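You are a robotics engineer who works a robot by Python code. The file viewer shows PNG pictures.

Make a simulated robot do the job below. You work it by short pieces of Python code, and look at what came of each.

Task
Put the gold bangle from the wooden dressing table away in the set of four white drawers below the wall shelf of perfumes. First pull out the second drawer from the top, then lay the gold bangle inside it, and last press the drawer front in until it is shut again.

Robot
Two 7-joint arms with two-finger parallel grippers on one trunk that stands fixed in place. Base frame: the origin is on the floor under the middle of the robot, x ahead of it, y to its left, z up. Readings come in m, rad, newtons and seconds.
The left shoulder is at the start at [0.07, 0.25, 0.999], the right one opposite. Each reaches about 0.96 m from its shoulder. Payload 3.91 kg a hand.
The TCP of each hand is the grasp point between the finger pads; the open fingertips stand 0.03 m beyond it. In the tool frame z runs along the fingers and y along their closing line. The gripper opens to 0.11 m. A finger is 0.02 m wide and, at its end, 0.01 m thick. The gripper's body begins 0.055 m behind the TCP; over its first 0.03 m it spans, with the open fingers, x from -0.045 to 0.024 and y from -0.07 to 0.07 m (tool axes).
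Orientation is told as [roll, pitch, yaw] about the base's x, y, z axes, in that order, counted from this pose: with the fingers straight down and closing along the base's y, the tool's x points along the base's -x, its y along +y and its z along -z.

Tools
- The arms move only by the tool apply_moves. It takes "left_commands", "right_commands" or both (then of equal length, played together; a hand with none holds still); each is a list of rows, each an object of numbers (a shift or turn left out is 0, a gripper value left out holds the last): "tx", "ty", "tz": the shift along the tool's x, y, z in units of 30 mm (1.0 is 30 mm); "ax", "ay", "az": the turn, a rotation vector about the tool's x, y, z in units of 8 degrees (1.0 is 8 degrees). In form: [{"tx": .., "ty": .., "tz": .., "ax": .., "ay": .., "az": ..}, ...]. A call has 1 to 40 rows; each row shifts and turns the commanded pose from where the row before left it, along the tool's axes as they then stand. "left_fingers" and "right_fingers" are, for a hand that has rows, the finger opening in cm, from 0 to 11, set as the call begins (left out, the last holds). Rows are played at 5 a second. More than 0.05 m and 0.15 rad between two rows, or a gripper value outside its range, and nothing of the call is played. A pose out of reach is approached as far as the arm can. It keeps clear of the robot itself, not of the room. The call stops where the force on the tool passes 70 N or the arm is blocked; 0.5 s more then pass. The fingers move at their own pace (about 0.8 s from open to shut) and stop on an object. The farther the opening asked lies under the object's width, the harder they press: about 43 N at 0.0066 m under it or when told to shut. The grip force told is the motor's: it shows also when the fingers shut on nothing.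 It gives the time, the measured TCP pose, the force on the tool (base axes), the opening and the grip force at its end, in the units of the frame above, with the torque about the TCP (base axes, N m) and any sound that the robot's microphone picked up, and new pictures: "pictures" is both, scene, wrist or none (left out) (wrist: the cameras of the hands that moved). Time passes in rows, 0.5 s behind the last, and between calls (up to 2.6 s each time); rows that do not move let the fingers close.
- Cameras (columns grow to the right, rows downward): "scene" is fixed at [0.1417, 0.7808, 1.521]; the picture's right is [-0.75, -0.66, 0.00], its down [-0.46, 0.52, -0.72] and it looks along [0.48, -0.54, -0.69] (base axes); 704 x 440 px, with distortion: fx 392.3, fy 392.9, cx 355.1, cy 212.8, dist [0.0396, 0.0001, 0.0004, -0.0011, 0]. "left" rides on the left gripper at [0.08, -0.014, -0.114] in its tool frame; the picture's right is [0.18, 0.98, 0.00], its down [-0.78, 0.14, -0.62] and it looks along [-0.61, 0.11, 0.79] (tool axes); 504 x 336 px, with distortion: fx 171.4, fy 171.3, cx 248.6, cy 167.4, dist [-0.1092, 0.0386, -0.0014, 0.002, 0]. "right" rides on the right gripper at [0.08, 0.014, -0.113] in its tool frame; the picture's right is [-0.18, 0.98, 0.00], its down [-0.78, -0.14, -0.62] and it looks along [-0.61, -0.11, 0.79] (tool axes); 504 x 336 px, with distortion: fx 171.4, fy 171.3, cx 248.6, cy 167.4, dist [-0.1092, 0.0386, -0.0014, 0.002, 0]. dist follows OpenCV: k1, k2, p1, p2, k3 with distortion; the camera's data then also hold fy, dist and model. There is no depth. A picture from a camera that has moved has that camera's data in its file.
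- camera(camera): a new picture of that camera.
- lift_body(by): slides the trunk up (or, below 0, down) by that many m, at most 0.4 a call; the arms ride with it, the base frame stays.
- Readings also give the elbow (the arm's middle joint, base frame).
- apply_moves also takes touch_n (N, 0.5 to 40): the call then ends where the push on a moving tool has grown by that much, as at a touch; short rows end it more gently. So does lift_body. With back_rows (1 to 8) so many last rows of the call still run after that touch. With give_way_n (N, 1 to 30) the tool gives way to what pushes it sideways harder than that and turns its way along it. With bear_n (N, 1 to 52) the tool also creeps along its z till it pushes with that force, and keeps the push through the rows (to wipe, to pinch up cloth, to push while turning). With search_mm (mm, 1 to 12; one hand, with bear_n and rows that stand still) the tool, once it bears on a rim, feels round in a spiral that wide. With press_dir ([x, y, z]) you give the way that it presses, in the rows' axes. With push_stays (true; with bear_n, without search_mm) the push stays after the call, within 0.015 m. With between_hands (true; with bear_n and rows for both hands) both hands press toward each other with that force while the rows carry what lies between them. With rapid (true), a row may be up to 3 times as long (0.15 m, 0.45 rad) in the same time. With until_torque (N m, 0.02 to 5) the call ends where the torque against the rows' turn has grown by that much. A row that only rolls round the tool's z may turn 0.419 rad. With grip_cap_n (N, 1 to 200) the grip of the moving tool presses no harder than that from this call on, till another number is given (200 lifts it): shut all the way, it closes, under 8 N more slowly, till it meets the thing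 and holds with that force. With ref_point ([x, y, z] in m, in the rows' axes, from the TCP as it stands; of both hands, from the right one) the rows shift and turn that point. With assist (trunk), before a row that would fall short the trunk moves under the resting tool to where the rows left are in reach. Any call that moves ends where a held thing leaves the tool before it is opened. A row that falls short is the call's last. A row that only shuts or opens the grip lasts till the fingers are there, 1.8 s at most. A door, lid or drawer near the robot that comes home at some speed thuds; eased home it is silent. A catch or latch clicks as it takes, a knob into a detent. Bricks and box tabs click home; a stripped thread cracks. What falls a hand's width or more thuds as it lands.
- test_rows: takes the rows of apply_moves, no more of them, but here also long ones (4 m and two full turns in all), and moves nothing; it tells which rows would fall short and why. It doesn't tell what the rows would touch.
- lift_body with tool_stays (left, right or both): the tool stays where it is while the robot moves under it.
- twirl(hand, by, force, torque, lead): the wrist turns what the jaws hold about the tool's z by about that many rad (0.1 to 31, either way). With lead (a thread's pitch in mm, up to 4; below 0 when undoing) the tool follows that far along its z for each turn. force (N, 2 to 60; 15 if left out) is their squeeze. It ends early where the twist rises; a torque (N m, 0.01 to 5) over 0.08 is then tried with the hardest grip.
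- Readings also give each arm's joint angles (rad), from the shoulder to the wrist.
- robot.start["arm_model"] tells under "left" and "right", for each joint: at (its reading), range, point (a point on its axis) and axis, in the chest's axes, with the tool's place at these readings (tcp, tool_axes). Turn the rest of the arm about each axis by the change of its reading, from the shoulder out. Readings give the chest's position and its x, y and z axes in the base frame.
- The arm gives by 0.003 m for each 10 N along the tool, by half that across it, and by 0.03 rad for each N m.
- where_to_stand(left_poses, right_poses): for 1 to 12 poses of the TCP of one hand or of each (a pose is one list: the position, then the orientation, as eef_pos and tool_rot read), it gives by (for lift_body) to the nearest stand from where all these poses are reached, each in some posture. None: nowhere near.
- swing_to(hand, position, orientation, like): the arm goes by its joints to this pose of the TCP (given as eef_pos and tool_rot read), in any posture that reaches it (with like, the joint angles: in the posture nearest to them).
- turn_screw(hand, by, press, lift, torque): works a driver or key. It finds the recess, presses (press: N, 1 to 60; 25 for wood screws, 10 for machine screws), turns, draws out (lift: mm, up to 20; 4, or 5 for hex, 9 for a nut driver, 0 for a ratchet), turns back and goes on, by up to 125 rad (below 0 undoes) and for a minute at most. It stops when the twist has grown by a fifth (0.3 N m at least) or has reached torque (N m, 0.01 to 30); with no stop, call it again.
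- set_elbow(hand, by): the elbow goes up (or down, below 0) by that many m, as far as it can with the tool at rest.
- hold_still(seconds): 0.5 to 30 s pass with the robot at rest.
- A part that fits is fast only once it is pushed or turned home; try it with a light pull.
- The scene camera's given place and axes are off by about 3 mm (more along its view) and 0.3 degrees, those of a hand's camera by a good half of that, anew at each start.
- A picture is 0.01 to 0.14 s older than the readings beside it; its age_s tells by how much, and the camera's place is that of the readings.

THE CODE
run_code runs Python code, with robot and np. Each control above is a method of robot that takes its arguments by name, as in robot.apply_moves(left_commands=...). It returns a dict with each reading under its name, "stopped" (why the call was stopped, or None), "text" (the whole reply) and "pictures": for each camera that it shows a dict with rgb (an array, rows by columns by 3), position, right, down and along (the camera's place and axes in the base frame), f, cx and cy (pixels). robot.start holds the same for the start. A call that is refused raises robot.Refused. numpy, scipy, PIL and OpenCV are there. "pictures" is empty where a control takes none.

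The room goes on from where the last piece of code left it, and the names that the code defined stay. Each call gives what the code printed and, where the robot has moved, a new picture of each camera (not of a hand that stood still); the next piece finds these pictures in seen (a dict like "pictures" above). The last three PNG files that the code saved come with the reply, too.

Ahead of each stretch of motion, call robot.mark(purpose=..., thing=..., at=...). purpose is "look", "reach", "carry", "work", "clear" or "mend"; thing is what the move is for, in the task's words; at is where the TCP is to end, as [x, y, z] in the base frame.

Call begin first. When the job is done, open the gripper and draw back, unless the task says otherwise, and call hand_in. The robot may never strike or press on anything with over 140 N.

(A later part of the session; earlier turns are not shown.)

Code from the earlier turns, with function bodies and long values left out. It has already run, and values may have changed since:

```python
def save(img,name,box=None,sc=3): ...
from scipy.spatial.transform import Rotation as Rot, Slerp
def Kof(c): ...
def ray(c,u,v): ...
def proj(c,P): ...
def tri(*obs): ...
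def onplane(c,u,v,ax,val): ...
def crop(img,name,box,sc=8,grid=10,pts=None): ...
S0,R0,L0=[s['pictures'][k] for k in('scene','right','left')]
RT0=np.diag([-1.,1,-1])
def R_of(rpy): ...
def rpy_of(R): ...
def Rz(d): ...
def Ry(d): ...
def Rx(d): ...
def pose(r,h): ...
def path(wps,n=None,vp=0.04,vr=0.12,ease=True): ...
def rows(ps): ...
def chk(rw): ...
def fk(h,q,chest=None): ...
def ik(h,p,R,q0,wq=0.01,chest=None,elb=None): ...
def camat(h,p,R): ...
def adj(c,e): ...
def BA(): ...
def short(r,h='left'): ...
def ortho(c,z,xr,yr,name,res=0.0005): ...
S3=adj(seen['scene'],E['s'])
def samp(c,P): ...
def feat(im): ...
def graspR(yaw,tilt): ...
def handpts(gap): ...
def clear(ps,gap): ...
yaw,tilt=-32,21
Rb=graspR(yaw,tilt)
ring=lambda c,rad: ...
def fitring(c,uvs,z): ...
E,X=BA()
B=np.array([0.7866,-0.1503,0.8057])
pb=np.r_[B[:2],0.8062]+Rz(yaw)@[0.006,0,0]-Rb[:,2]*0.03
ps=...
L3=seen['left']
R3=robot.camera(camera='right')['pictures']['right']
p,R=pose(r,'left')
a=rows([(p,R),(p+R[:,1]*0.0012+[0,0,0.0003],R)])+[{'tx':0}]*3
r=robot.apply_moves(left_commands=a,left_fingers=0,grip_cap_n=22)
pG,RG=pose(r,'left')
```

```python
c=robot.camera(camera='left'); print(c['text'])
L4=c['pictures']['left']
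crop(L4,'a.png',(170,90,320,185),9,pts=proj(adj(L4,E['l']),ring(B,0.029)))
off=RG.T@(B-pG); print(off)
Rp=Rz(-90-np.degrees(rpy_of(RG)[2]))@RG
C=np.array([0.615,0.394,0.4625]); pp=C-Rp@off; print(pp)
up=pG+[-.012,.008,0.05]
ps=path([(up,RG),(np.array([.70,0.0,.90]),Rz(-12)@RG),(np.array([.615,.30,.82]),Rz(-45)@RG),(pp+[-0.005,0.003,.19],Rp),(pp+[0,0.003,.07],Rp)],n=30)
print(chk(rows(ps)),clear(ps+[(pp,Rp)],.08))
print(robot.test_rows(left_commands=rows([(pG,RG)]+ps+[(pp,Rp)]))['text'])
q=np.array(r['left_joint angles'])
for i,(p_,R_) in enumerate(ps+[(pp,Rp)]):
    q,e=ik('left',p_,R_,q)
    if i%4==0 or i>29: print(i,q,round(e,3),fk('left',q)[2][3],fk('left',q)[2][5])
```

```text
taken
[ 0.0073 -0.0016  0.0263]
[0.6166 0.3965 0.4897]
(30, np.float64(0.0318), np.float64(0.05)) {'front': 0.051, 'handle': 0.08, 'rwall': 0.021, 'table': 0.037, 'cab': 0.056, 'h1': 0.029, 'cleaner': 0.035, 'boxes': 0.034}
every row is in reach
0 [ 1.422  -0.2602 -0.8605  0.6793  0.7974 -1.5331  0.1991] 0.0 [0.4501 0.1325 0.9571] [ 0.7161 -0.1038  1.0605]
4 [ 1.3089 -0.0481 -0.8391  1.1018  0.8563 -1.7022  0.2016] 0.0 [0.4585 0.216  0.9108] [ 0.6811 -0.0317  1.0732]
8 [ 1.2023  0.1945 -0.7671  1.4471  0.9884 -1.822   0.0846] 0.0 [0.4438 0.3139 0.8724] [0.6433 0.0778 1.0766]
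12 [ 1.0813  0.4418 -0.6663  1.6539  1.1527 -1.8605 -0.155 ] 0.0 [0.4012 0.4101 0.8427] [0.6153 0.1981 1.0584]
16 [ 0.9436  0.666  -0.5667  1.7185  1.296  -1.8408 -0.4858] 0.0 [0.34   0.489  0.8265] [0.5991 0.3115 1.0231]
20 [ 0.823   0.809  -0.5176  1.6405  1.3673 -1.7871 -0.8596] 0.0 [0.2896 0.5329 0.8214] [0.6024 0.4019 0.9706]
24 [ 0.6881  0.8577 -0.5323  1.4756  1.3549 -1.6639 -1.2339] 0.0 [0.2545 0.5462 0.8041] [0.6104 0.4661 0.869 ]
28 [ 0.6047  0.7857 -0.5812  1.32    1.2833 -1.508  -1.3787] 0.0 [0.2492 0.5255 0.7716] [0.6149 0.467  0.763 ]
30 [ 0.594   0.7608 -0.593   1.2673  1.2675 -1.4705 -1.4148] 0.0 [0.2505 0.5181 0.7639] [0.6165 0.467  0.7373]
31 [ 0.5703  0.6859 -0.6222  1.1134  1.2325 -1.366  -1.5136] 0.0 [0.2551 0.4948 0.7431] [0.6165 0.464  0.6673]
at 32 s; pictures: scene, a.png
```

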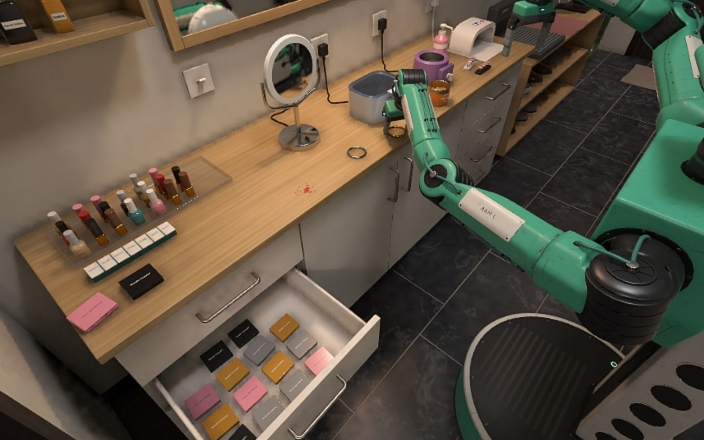

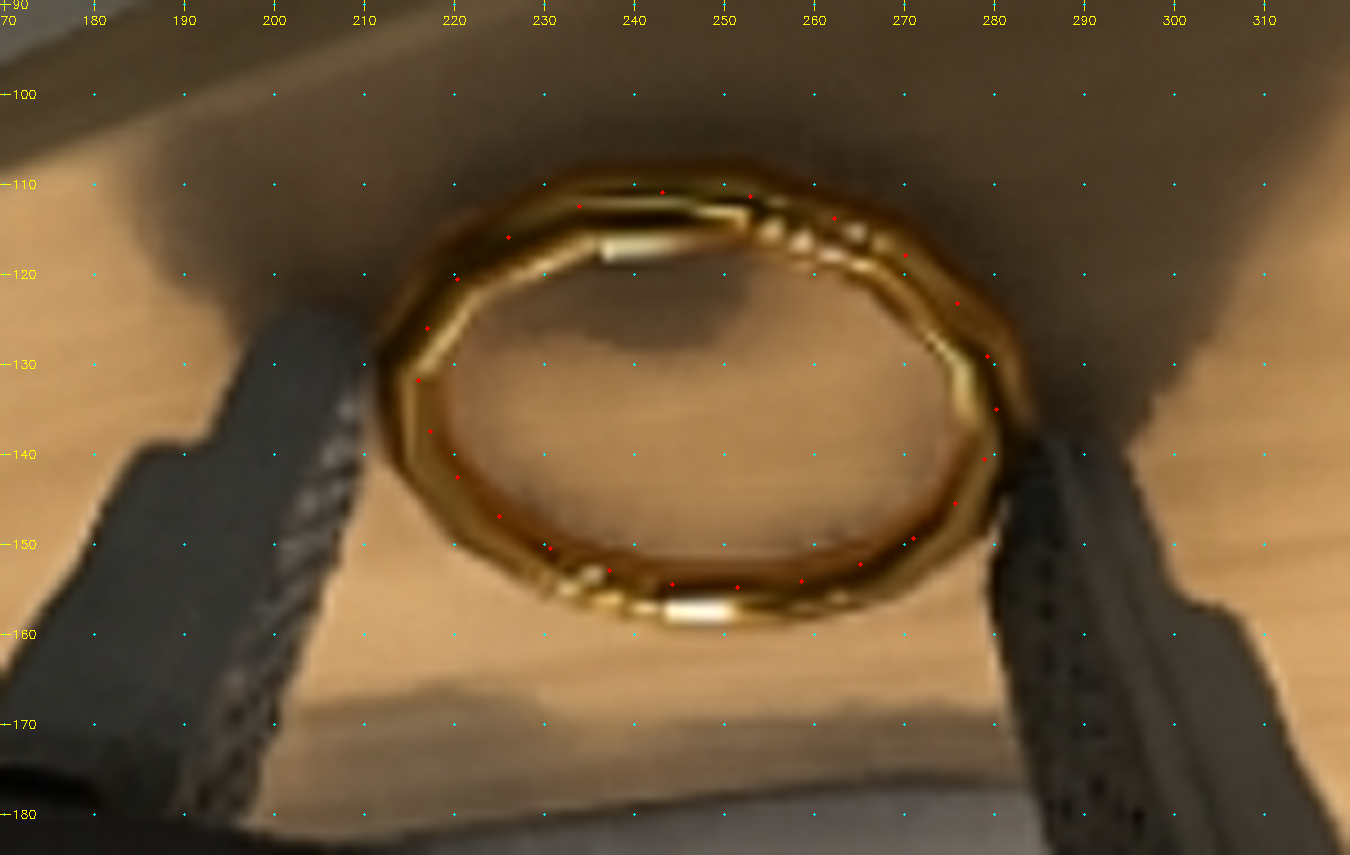

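```python
for uv in [(37,303),(422,320),(105,215),(380,241),(98,200),(378,236)]:
    o_,d_=ray(L4,*uv); o_=RG.T@(o_-pG); d_=RG.T@d_; print(uv,[o_+d_*(x-o_[0])/d_[0] for x in(.024,.015)])
robot.mark(purpose='carry',thing='gold bangle',at=list(map(float,pp)))
r=robot.apply_moves(left_commands=[{'tx':0}]+rows(path([(pG,RG),(up,RG)],n=5))); short(r)
```

```text
(37, 303) [array([ 0.024 , -0.0554, -0.1032]), array([ 0.015 , -0.0617, -0.1015])]
(422, 320) [array([ 0.024 ,  0.0486, -0.1036]), array([ 0.015 ,  0.0588, -0.102 ])]
(105, 215) [array([ 0.024 , -0.057 , -0.0795]), array([ 0.015 , -0.0636, -0.074 ])]
(380, 241) [array([ 0.024 ,  0.0526, -0.0786]), array([ 0.015 ,  0.0634, -0.073 ])]
(98, 200) [array([ 0.024 , -0.0634, -0.0736]), array([ 0.015 , -0.0711, -0.0672])]
(378, 236) [array([ 0.024 ,  0.0532, -0.0762]), array([ 0.015 ,  0.0641, -0.0702])]
stopped None
time: 34.5
left_eef_pos: [0.7715, -0.1395, 0.8829]
left_tool_rot: [0.0, -0.365, -0.56]
left_force: [-1.5, 0.2, -0.4]
left_ft_torque: [-0.02, -0.01, 0.0]
left_finger_gap: 0.0661
left_finger_force: 19.0
left_joint angles: [1.408, -0.244, -0.855, 0.735, 0.787, -1.555, 0.218]
left_elbow: [0.4512, 0.1385, 0.9495]
left joints allow a turn about the tool's z of: [3.316, -2.967]
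chest position: [0.0049, -0.0021, 0.9995]
at 35 s; pictures: scene, left
```

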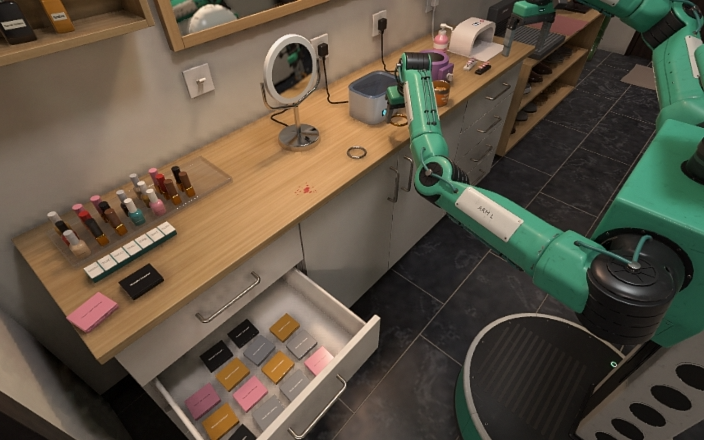

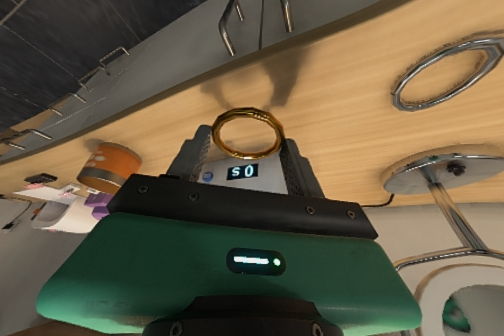

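```python
C=np.array([0.622,0.394,0.4625]); pp=C-Rp@off
ps=path([pose(r,'left'),(np.array([.70,0.0,.90]),Rz(-12)@RG),(np.array([.615,.30,.82]),Rz(-45)@RG),(pp+[-0.008,0.005,.19],Rp),(pp+[0,0.004,.06],Rp)],n=32)
print(chk(rows(ps)),robot.test_rows(left_commands=rows(ps))['text'])
robot.mark(purpose='carry',thing='gold bangle',at=list(map(float,pp)))
r=robot.apply_moves(left_commands=rows(ps)); short(r); print(ps[-1][0])
```

```text
(32, np.float64(0.0301), np.float64(0.048)) every row is in reach
stopped None
time: 41.5
left_eef_pos: [0.6209, 0.4022, 0.5485]
left_tool_rot: [0.005, -0.362, -1.562]
left_force: [-0.3, 0.2, -1.0]
left_ft_torque: [-0.02, 0.0, 0.01]
left_finger_gap: 0.0661
left_finger_force: 19.6
left_joint angles: [0.649, 0.803, -0.723, 1.248, 1.346, -1.389, -1.407]
left_elbow: [0.2561, 0.5267, 0.7803]
left joints allow a turn about the tool's z of: [1.571, -4.538]
chest position: [0.0042, 0.0006, 0.9992]
[0.6236 0.4005 0.5497]
at 41 s; pictures: scene, left
```

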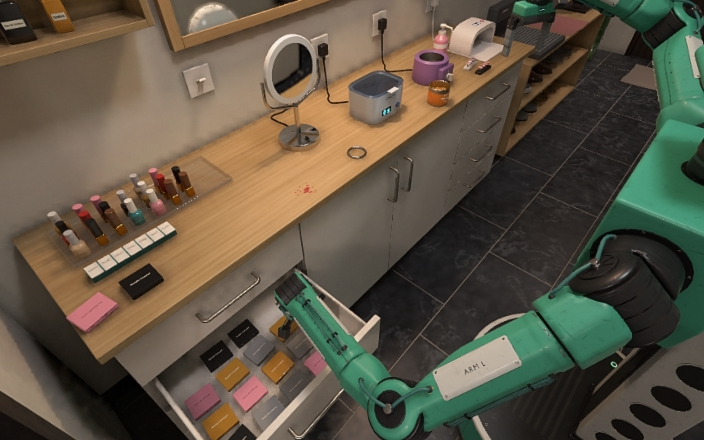

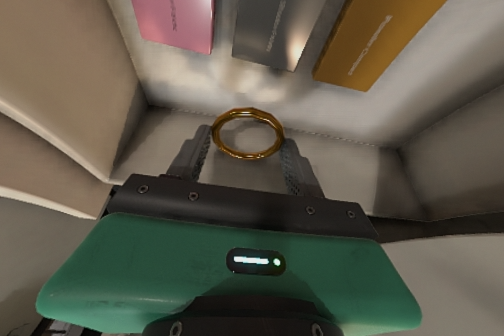

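```python
L5=adj(seen['left'],E['l'])
ortho(L5,0.458,(0.47,0.78),(0.30,0.50),'a.png',res=0.0003)
crop(L5,'b.png',(130,20,420,190),5,pts=proj(L5,ring(C,0.033)))
print(tri((L5,366,91),(S3,286.3,312.8)),tri((L5,314,76),(S3,299.3,324.3)),tri((L5,211,53),(S3,322,345.7)))
for uv in [(149,105),(399,149),(320,135.5)]: print([onplane(L5,*uv,2,z) for z in(.452,.458,.464)])
```

```text
(array([0.732 , 0.4348, 0.4668]), [0.0019, 0.0019]) (array([0.6848, 0.4255, 0.4421]), [0.0001, 0.0001]) (array([0.5757, 0.4358, 0.4634]), [0.0003, 0.0003])
[array([0.4905, 0.35  , 0.452 ]), array([0.4945, 0.3556, 0.458 ]), array([0.4985, 0.3613, 0.464 ])]
[array([0.8724, 0.3544, 0.452 ]), array([0.8633, 0.3599, 0.458 ]), array([0.8541, 0.3655, 0.464 ])]
[array([0.733 , 0.3488, 0.452 ]), array([0.7287, 0.3546, 0.458 ]), array([0.7244, 0.3603, 0.464 ])]
at 41 s; pictures: a.png, b.png
```

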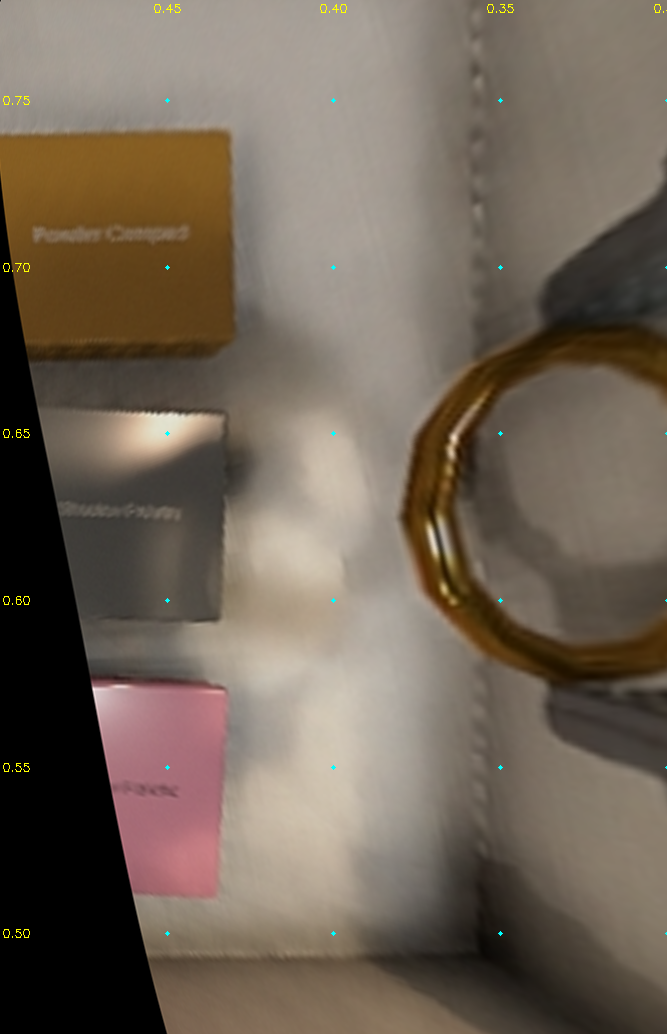

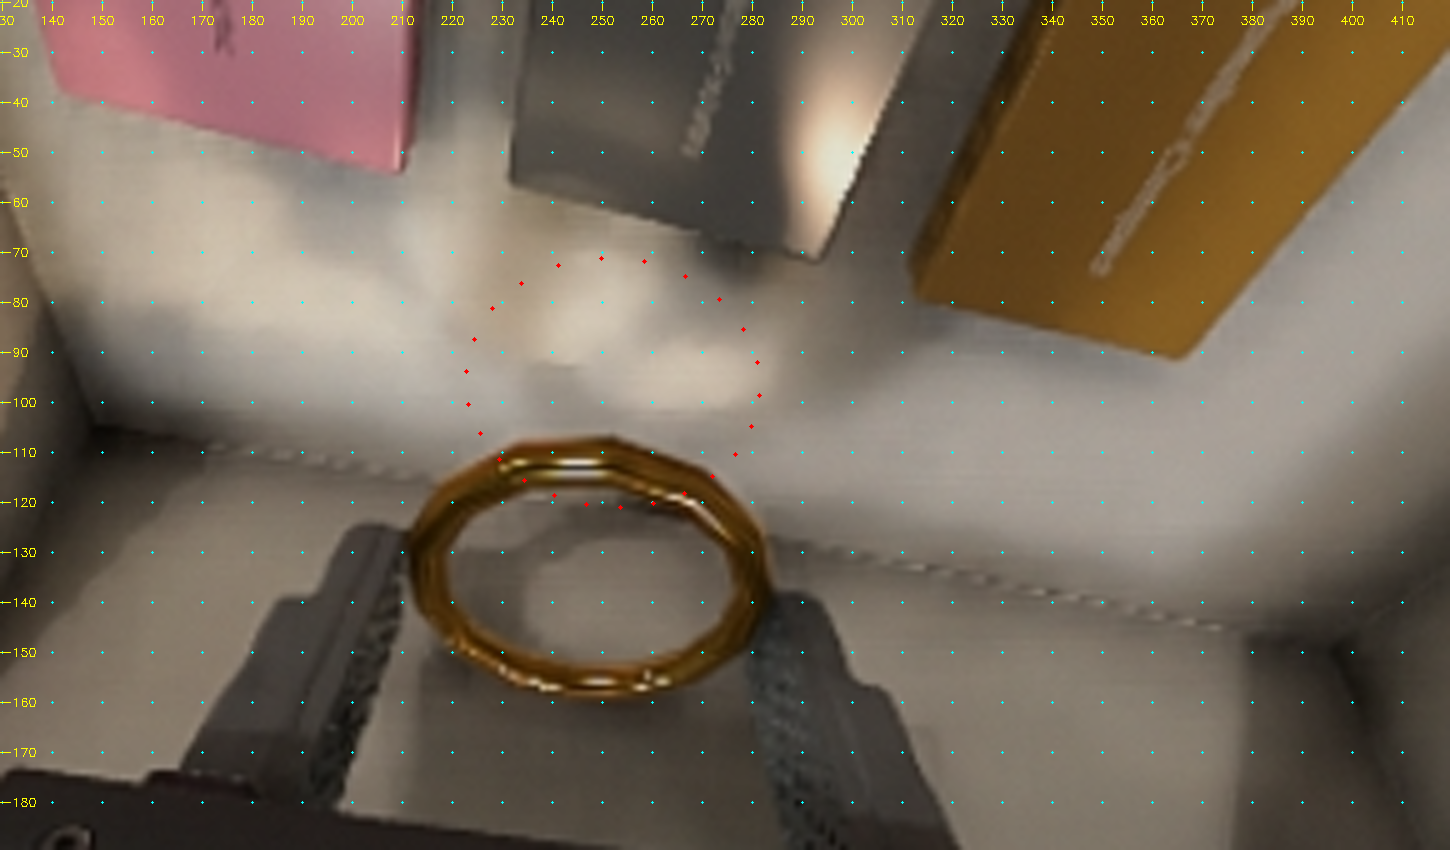

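```python
C=np.array([0.622,0.3955,0.455+0.0045]); pp=C-Rp@off
robot.mark(purpose='carry',thing='gold bangle',at=list(map(float,pp)))
ps=path([pose(r,'left'),(pp+[0,0,0.03],Rp),(pp+[0,0,0.007],Rp)],n=11,ease=False)+path([(pp+[0,0,0.007],Rp),(pp-[0,0,0.010],Rp)],n=12,ease=False)[1:]
r=robot.apply_moves(left_commands=rows(ps),touch_n=3); short(r); print(pp)
```

```text
stopped stopped in row 20 (left hand): the force on the tool changed by as much as was asked; the commanded pose now lies on the row's line, as far along as the tool got
time: 45.9
left_eef_pos: [0.6251, 0.3966, 0.4848]
left_tool_rot: [0.002, -0.363, -1.583]
left_force: [-0.1, -0.4, 1.4]
left_ft_torque: [0.0, 0.01, 0.03]
left_finger_gap: 0.0661
left_finger_force: 19.1
left_joint angles: [0.634, 0.714, -0.745, 1.084, 1.312, -1.312, -1.52]
left_elbow: [0.2643, 0.5014, 0.7564]
left joints allow a turn about the tool's z of: [1.396, -5.411]
chest position: [0.0042, 0.0005, 0.9992]
stopped in row 20 (left hand): the force on the tool changed by as much as was asked; the commanded pose now lies on the row's line, as far along as the tool got
[0.6236 0.398  0.4867]
at 46 s; pictures: scene, left
```

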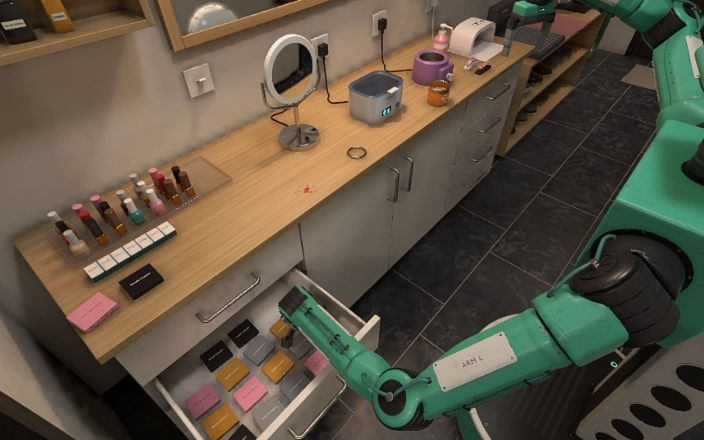

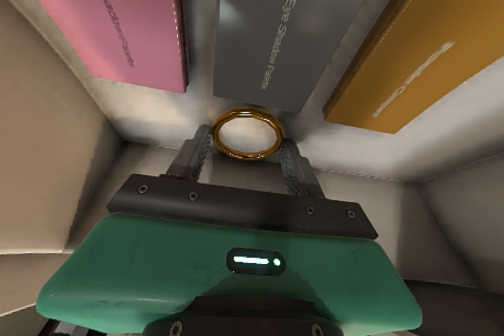

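```python
p,R=pose(r,'left')
top=np.array([0.605,0.41,0.665])
robot.mark(purpose='clear',thing='gold bangle',at=list(map(float,top)))
ps=path([(p,R),(p+[0,0.002,0.06],R),(top,R)],n=9)
print(chk(rows(ps)))
r=robot.apply_moves(left_commands=[{'tx':0}]*3+rows(ps),left_fingers=8.4); short(r)
Rq=Ry(-68)@Rz(-90)@RT0
tipq=np.array([0.438,0.5695,0.570]); pq=tipq-Rq[:,2]*0.03
ps=path([pose(r,'left'),(np.array([.49,.49,.68]),Slerp([0,1],Rot.from_matrix([R,Rq]))(0.5).as_matrix()),(np.array([.405,.56,.635]),Rq),(pq,Rq)],n=17)
print(chk(rows(ps)),clear(ps,0.0),clear([(pq+[.316,0,0],Rq)],0))
print(robot.test_rows(left_commands=rows(ps+[(pq+[d,0,0],Rq) for d in np.linspace(.03,.33,11)]))['text'])
```

```text
(9, np.float64(0.0284), np.float64(0.0))
stopped None
time: 49.6
left_eef_pos: [0.6057, 0.4105, 0.6654]
left_tool_rot: [0.0, -0.363, -1.583]
left_force: [0.2, -0.4, -0.1]
left_ft_torque: [-0.01, -0.01, 0.03]
left_finger_gap: 0.0838
left_finger_force: 0.1
left_joint angles: [0.702, 0.922, -0.642, 1.463, 1.421, -1.569, -1.285]
left_elbow: [0.2451, 0.5589, 0.8196]
left joints allow a turn about the tool's z of: [1.571, -4.363]
chest position: [0.0042, 0.0007, 0.9992]
(17, np.float64(0.023), np.float64(0.097)) {'front': 0.02, 'handle': 0.017, 'rwall': 0.08, 'table': 0.044, 'cab': 0.067, 'h1': 0.044, 'cleaner': 0.536, 'boxes': 0.111} {'front': 0.098, 'handle': 0.121, 'rwall': 0.172, 'table': 0.098, 'cab': 0.0, 'h1': 0.019, 'cleaner': 0.671, 'boxes': 0.053}
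every row is in reach
at 50 s; pictures: scene, left
```

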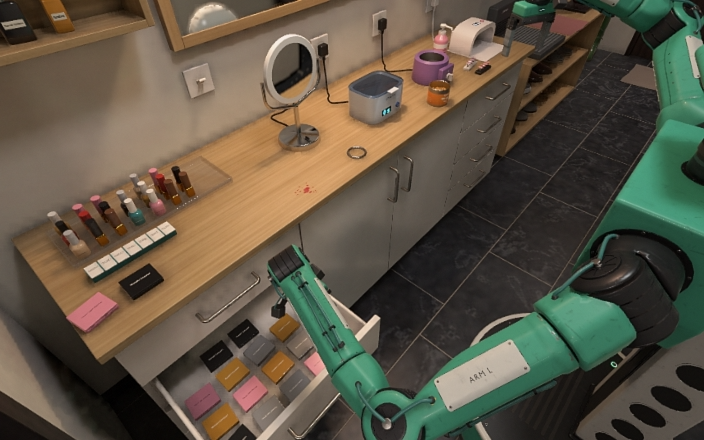

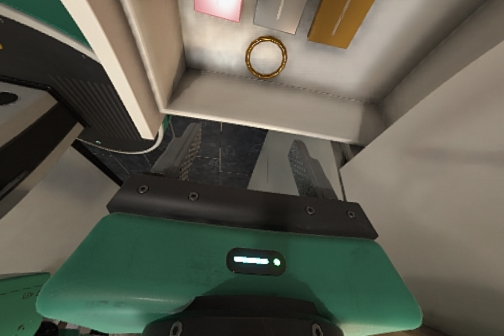

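```python
robot.mark(purpose='reach',thing='drawer front',at=list(map(float,pq)))
r=robot.apply_moves(left_commands=rows(ps),left_fingers=0); short(r); print(pq)
p,R=pose(r,'left'); print('tip',p+R[:,2]*0.03)
S6=adj(seen['scene'],E['s']); crop(S6,'a.png',(140,255,400,440),5)
print(onplane(S6,380.3,317.8,2,0.598),onplane(S3,380.3,317.8,2,0.598))
```

```text
stopped None
time: 53.4
left_eef_pos: [0.409, 0.5675, 0.5816]
left_tool_rot: [1.187, -0.003, -1.568]
left_force: [-0.1, 0.4, 0.7]
left_ft_torque: [-0.01, 0.02, 0.01]
left_finger_gap: 0.0002
left_finger_force: 29.3
left_joint angles: [0.871, 1.569, -2.004, 1.85, -1.281, -0.792, 1.175]
left_elbow: [0.0799, 0.651, 0.9833]
left joints allow a turn about the tool's z of: [4.189, -1.745]
chest position: [0.0029, -0.0002, 0.9997]
[0.4102 0.5695 0.5812]
tip [0.4368 0.5675 0.5704]
[0.4604 0.323  0.598 ] [0.4605 0.3229 0.598 ]
at 53 s; pictures: scene, left, a.png
```

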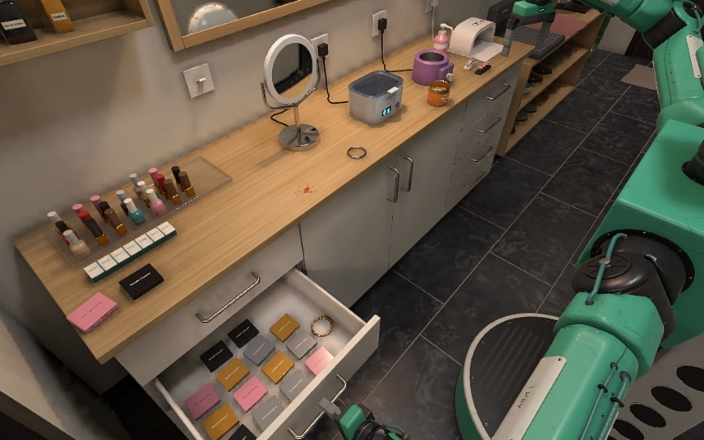

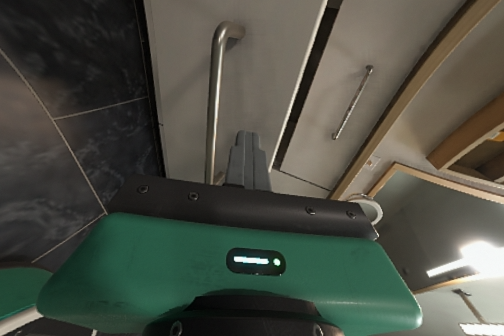

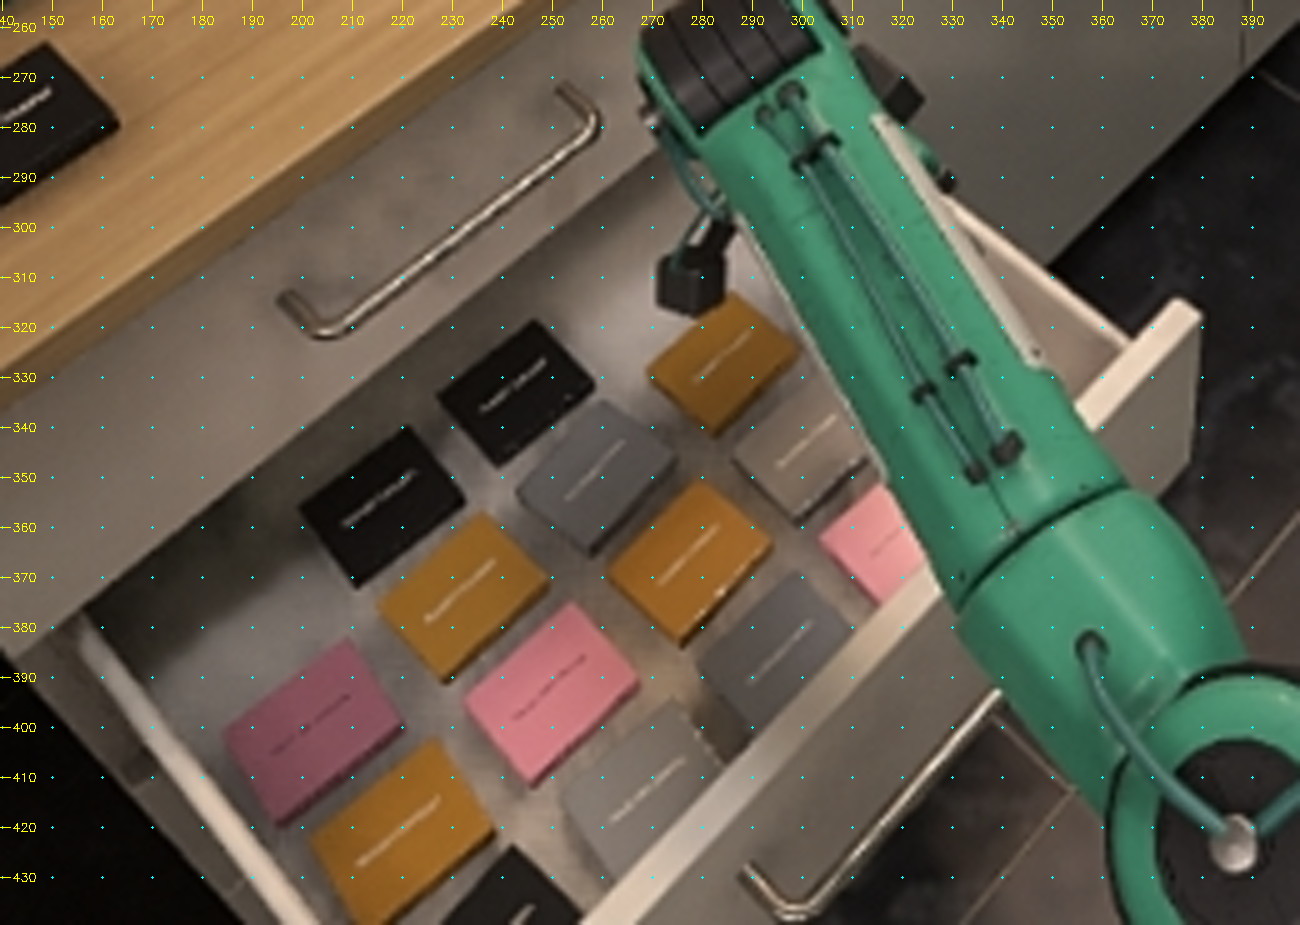

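```python
p,R=pose(r,'left')
steps=[.006,.007,.007,.007,.010,.013]+[.016]*13+[.013,.010,.007,.005]
xs=p[0]+np.r_[0,np.cumsum(steps)]; print(xs[-1])
ps=[(np.array([x,p[1],p[2]-0.003*min(1,i/2)]),R) for i,x in enumerate(xs)]
t=robot.test_rows(left_commands=rows(ps+[(ps[-1][0]+[.04,0,0],R)]))['text']; print(t)
if t.startswith('every'):
    robot.mark(purpose='work',thing='drawer front',at=[0.727,float(p[1]),float(p[2]-.003)])
    r=robot.apply_moves(left_commands=rows(ps)); short(r)
    if r['stopped'] is None and np.linalg.norm(r['left_force'])<15:
        p,R=pose(r,'left')
        r=robot.apply_moves(left_commands=rows(path([(p,R),(np.array([0.735,p[1],p[2]]),R)],n=12,ease=False)),touch_n=12); short(r)
```

```text
0.7020000000000002
every row is in reach
stopped None
time: 58.2
left_eef_pos: [0.7033, 0.5691, 0.5777]
left_tool_rot: [1.185, -0.003, -1.568]
left_force: [-2.7, -1.4, 0.5]
left_ft_torque: [0.01, 0.0, -0.05]
left_finger_gap: 0.0002
left_finger_force: 29.5
left_joint angles: [1.072, 1.082, -1.819, 1.216, -1.133, -0.368, 1.23]
left_elbow: [0.2487, 0.5922, 0.8943]
left joints allow a turn about the tool's z of: [4.538, -6.283]
chest position: [0.0037, -0.0007, 0.9991]
stopped stopped in row 12 (left hand): the force on the tool changed by as much as was asked; the commanded pose now lies on the row's line, as far along as the tool got
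time: 61.5
left_eef_pos: [0.7294, 0.5701, 0.5783]
left_tool_rot: [1.185, -0.001, -1.568]
left_force: [-3.9, -0.6, 1.3]
left_ft_torque: [0.0, -0.05, -0.03]
left_finger_gap: 0.0002
left_finger_force: 29.5
left_joint angles: [1.093, 1.021, -1.827, 1.121, -1.189, -0.339, 1.312]
left_elbow: [0.2697, 0.5803, 0.8925]
left joints allow a turn about the tool's z of: [4.538, -6.283]
chest position: [0.0025, 0.0005, 0.9991]
stopped in row 12 (left hand): the force on the tool changed by as much as was asked; the commanded pose now lies on the row's line, as far along as the tool got
at 62 s; pictures: scene, left
```

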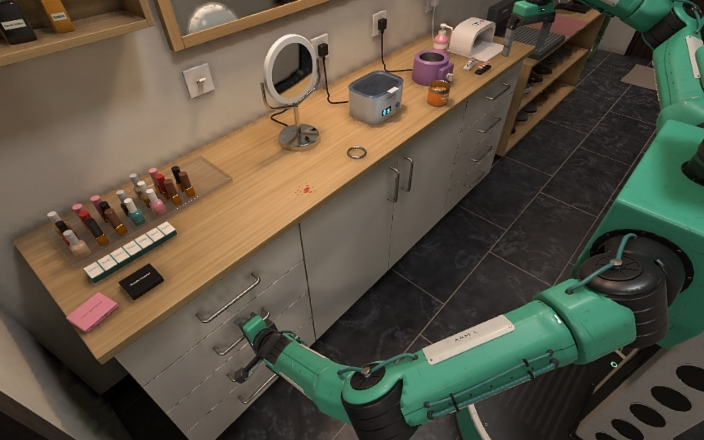

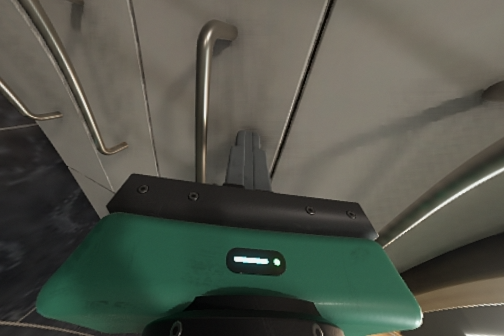

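```python
p,R=pose(r,'left')
e1=p-R[:,2]*0.07; e2=np.array([0.54,0.57,0.67])
robot.mark(purpose='clear',thing='drawer front',at=list(map(float,e2)))
r=robot.apply_moves(left_commands=rows(path([(p,R),(e1,R)],n=4)))
r=robot.apply_moves(left_commands=rows(path([pose(r,'left'),(e2,R)],n=6)),left_fingers=11,grip_cap_n=200); short(r)
S7=robot.camera(camera='scene')['pictures']['scene']
both=np.concatenate([S0['rgb'][245:425,130:325],S7['rgb'][245:425,130:325]],1)
save(both,'a.png',sc=4)
L7=adj(robot.camera(camera='left')['pictures']['left'],E['l'])
crop(L7,'b.png',(120,20,400,200),5,pts=proj(L7,[X[k] for k in('h1L','h1R','h2L','h2R','h3L','h3R')]))
```

```text
stopped None
time: 64.3
left_eef_pos: [0.5403, 0.5678, 0.6712]
left_tool_rot: [1.183, -0.002, -1.562]
left_force: [0.2, -0.3, -0.4]
left_ft_torque: [0.01, -0.02, 0.04]
left_finger_gap: 0.11
left_finger_force: 0.0
left_joint angles: [1.176, 1.555, -1.894, 1.833, -0.885, -0.433, 0.85]
left_elbow: [0.0915, 0.6498, 0.9837]
left joints allow a turn about the tool's z of: [3.84, -2.094]
chest position: [0.002, 0.0008, 0.999]
at 64 s; pictures: scene, left, a.png, b.png
```

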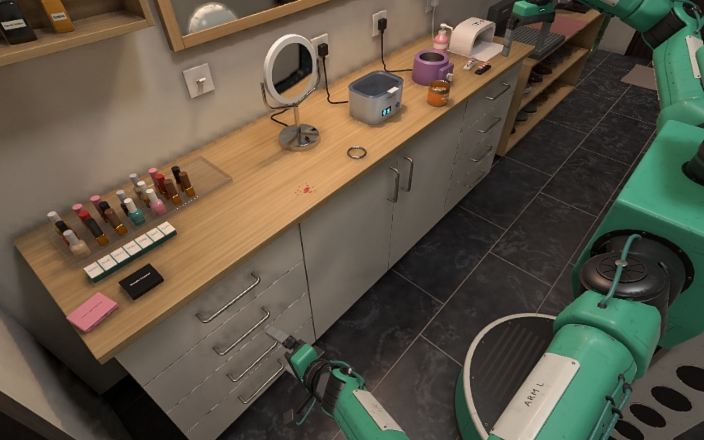

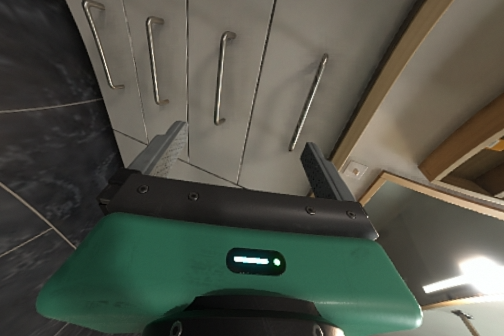

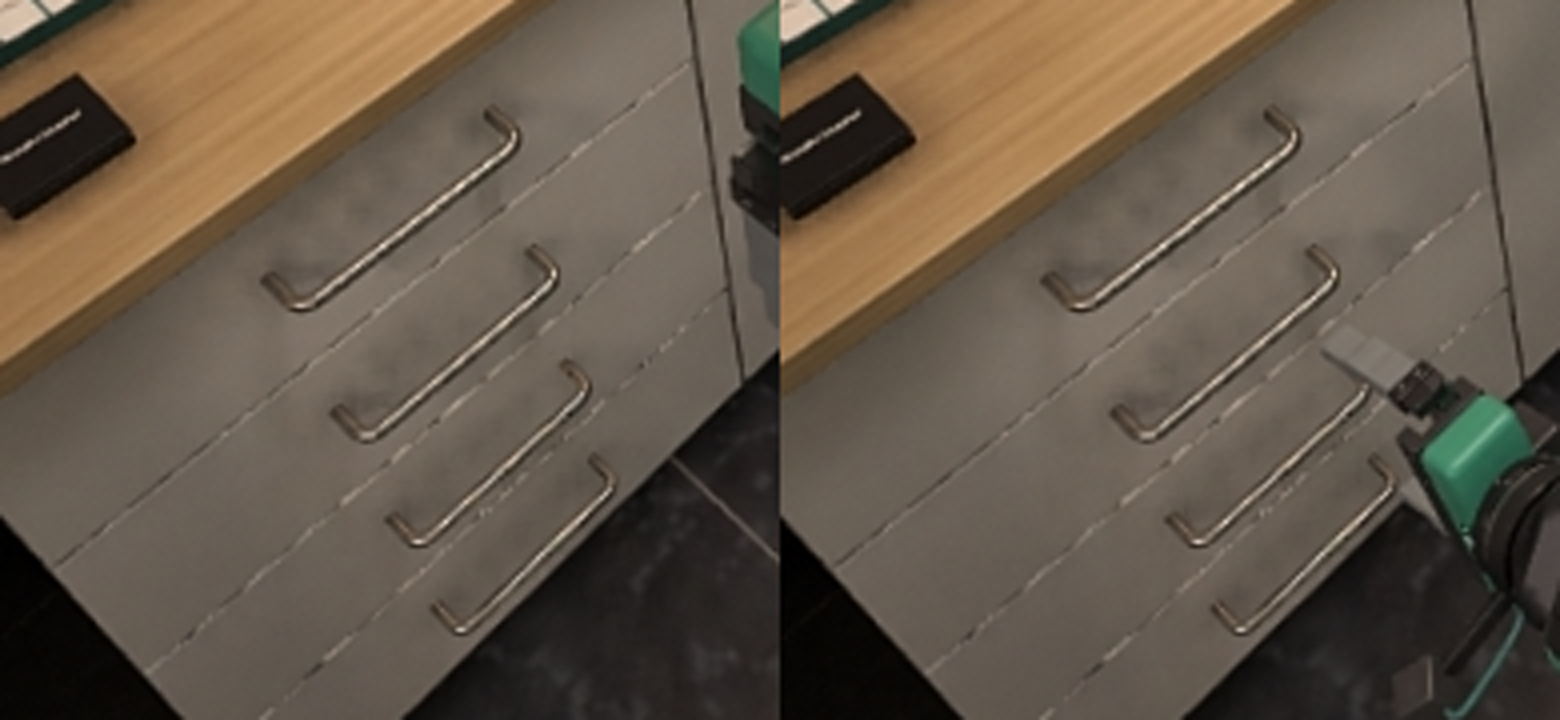

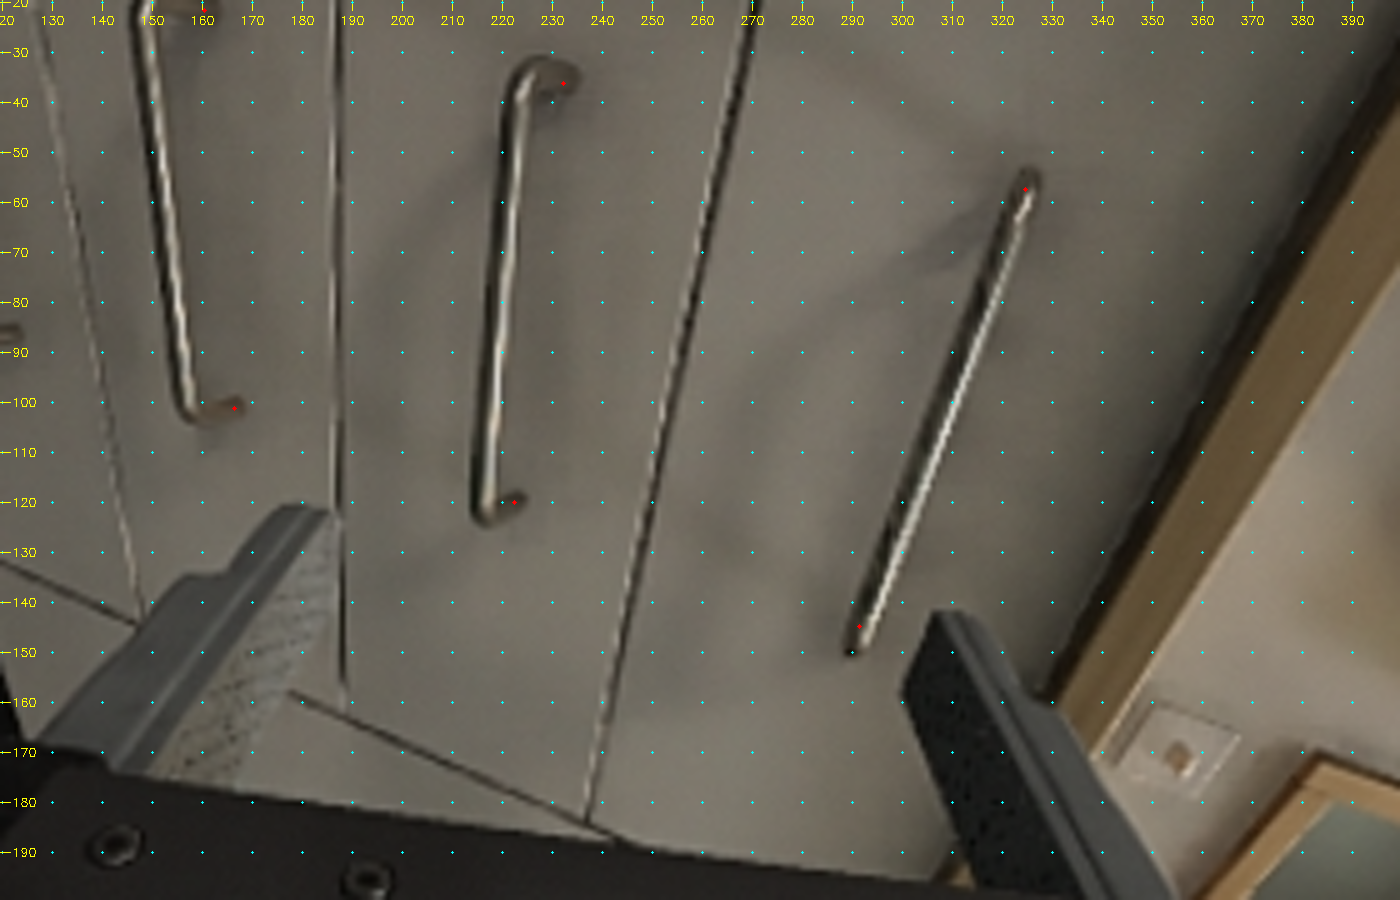

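Request:
hand_in()

```text
Handed in.
```

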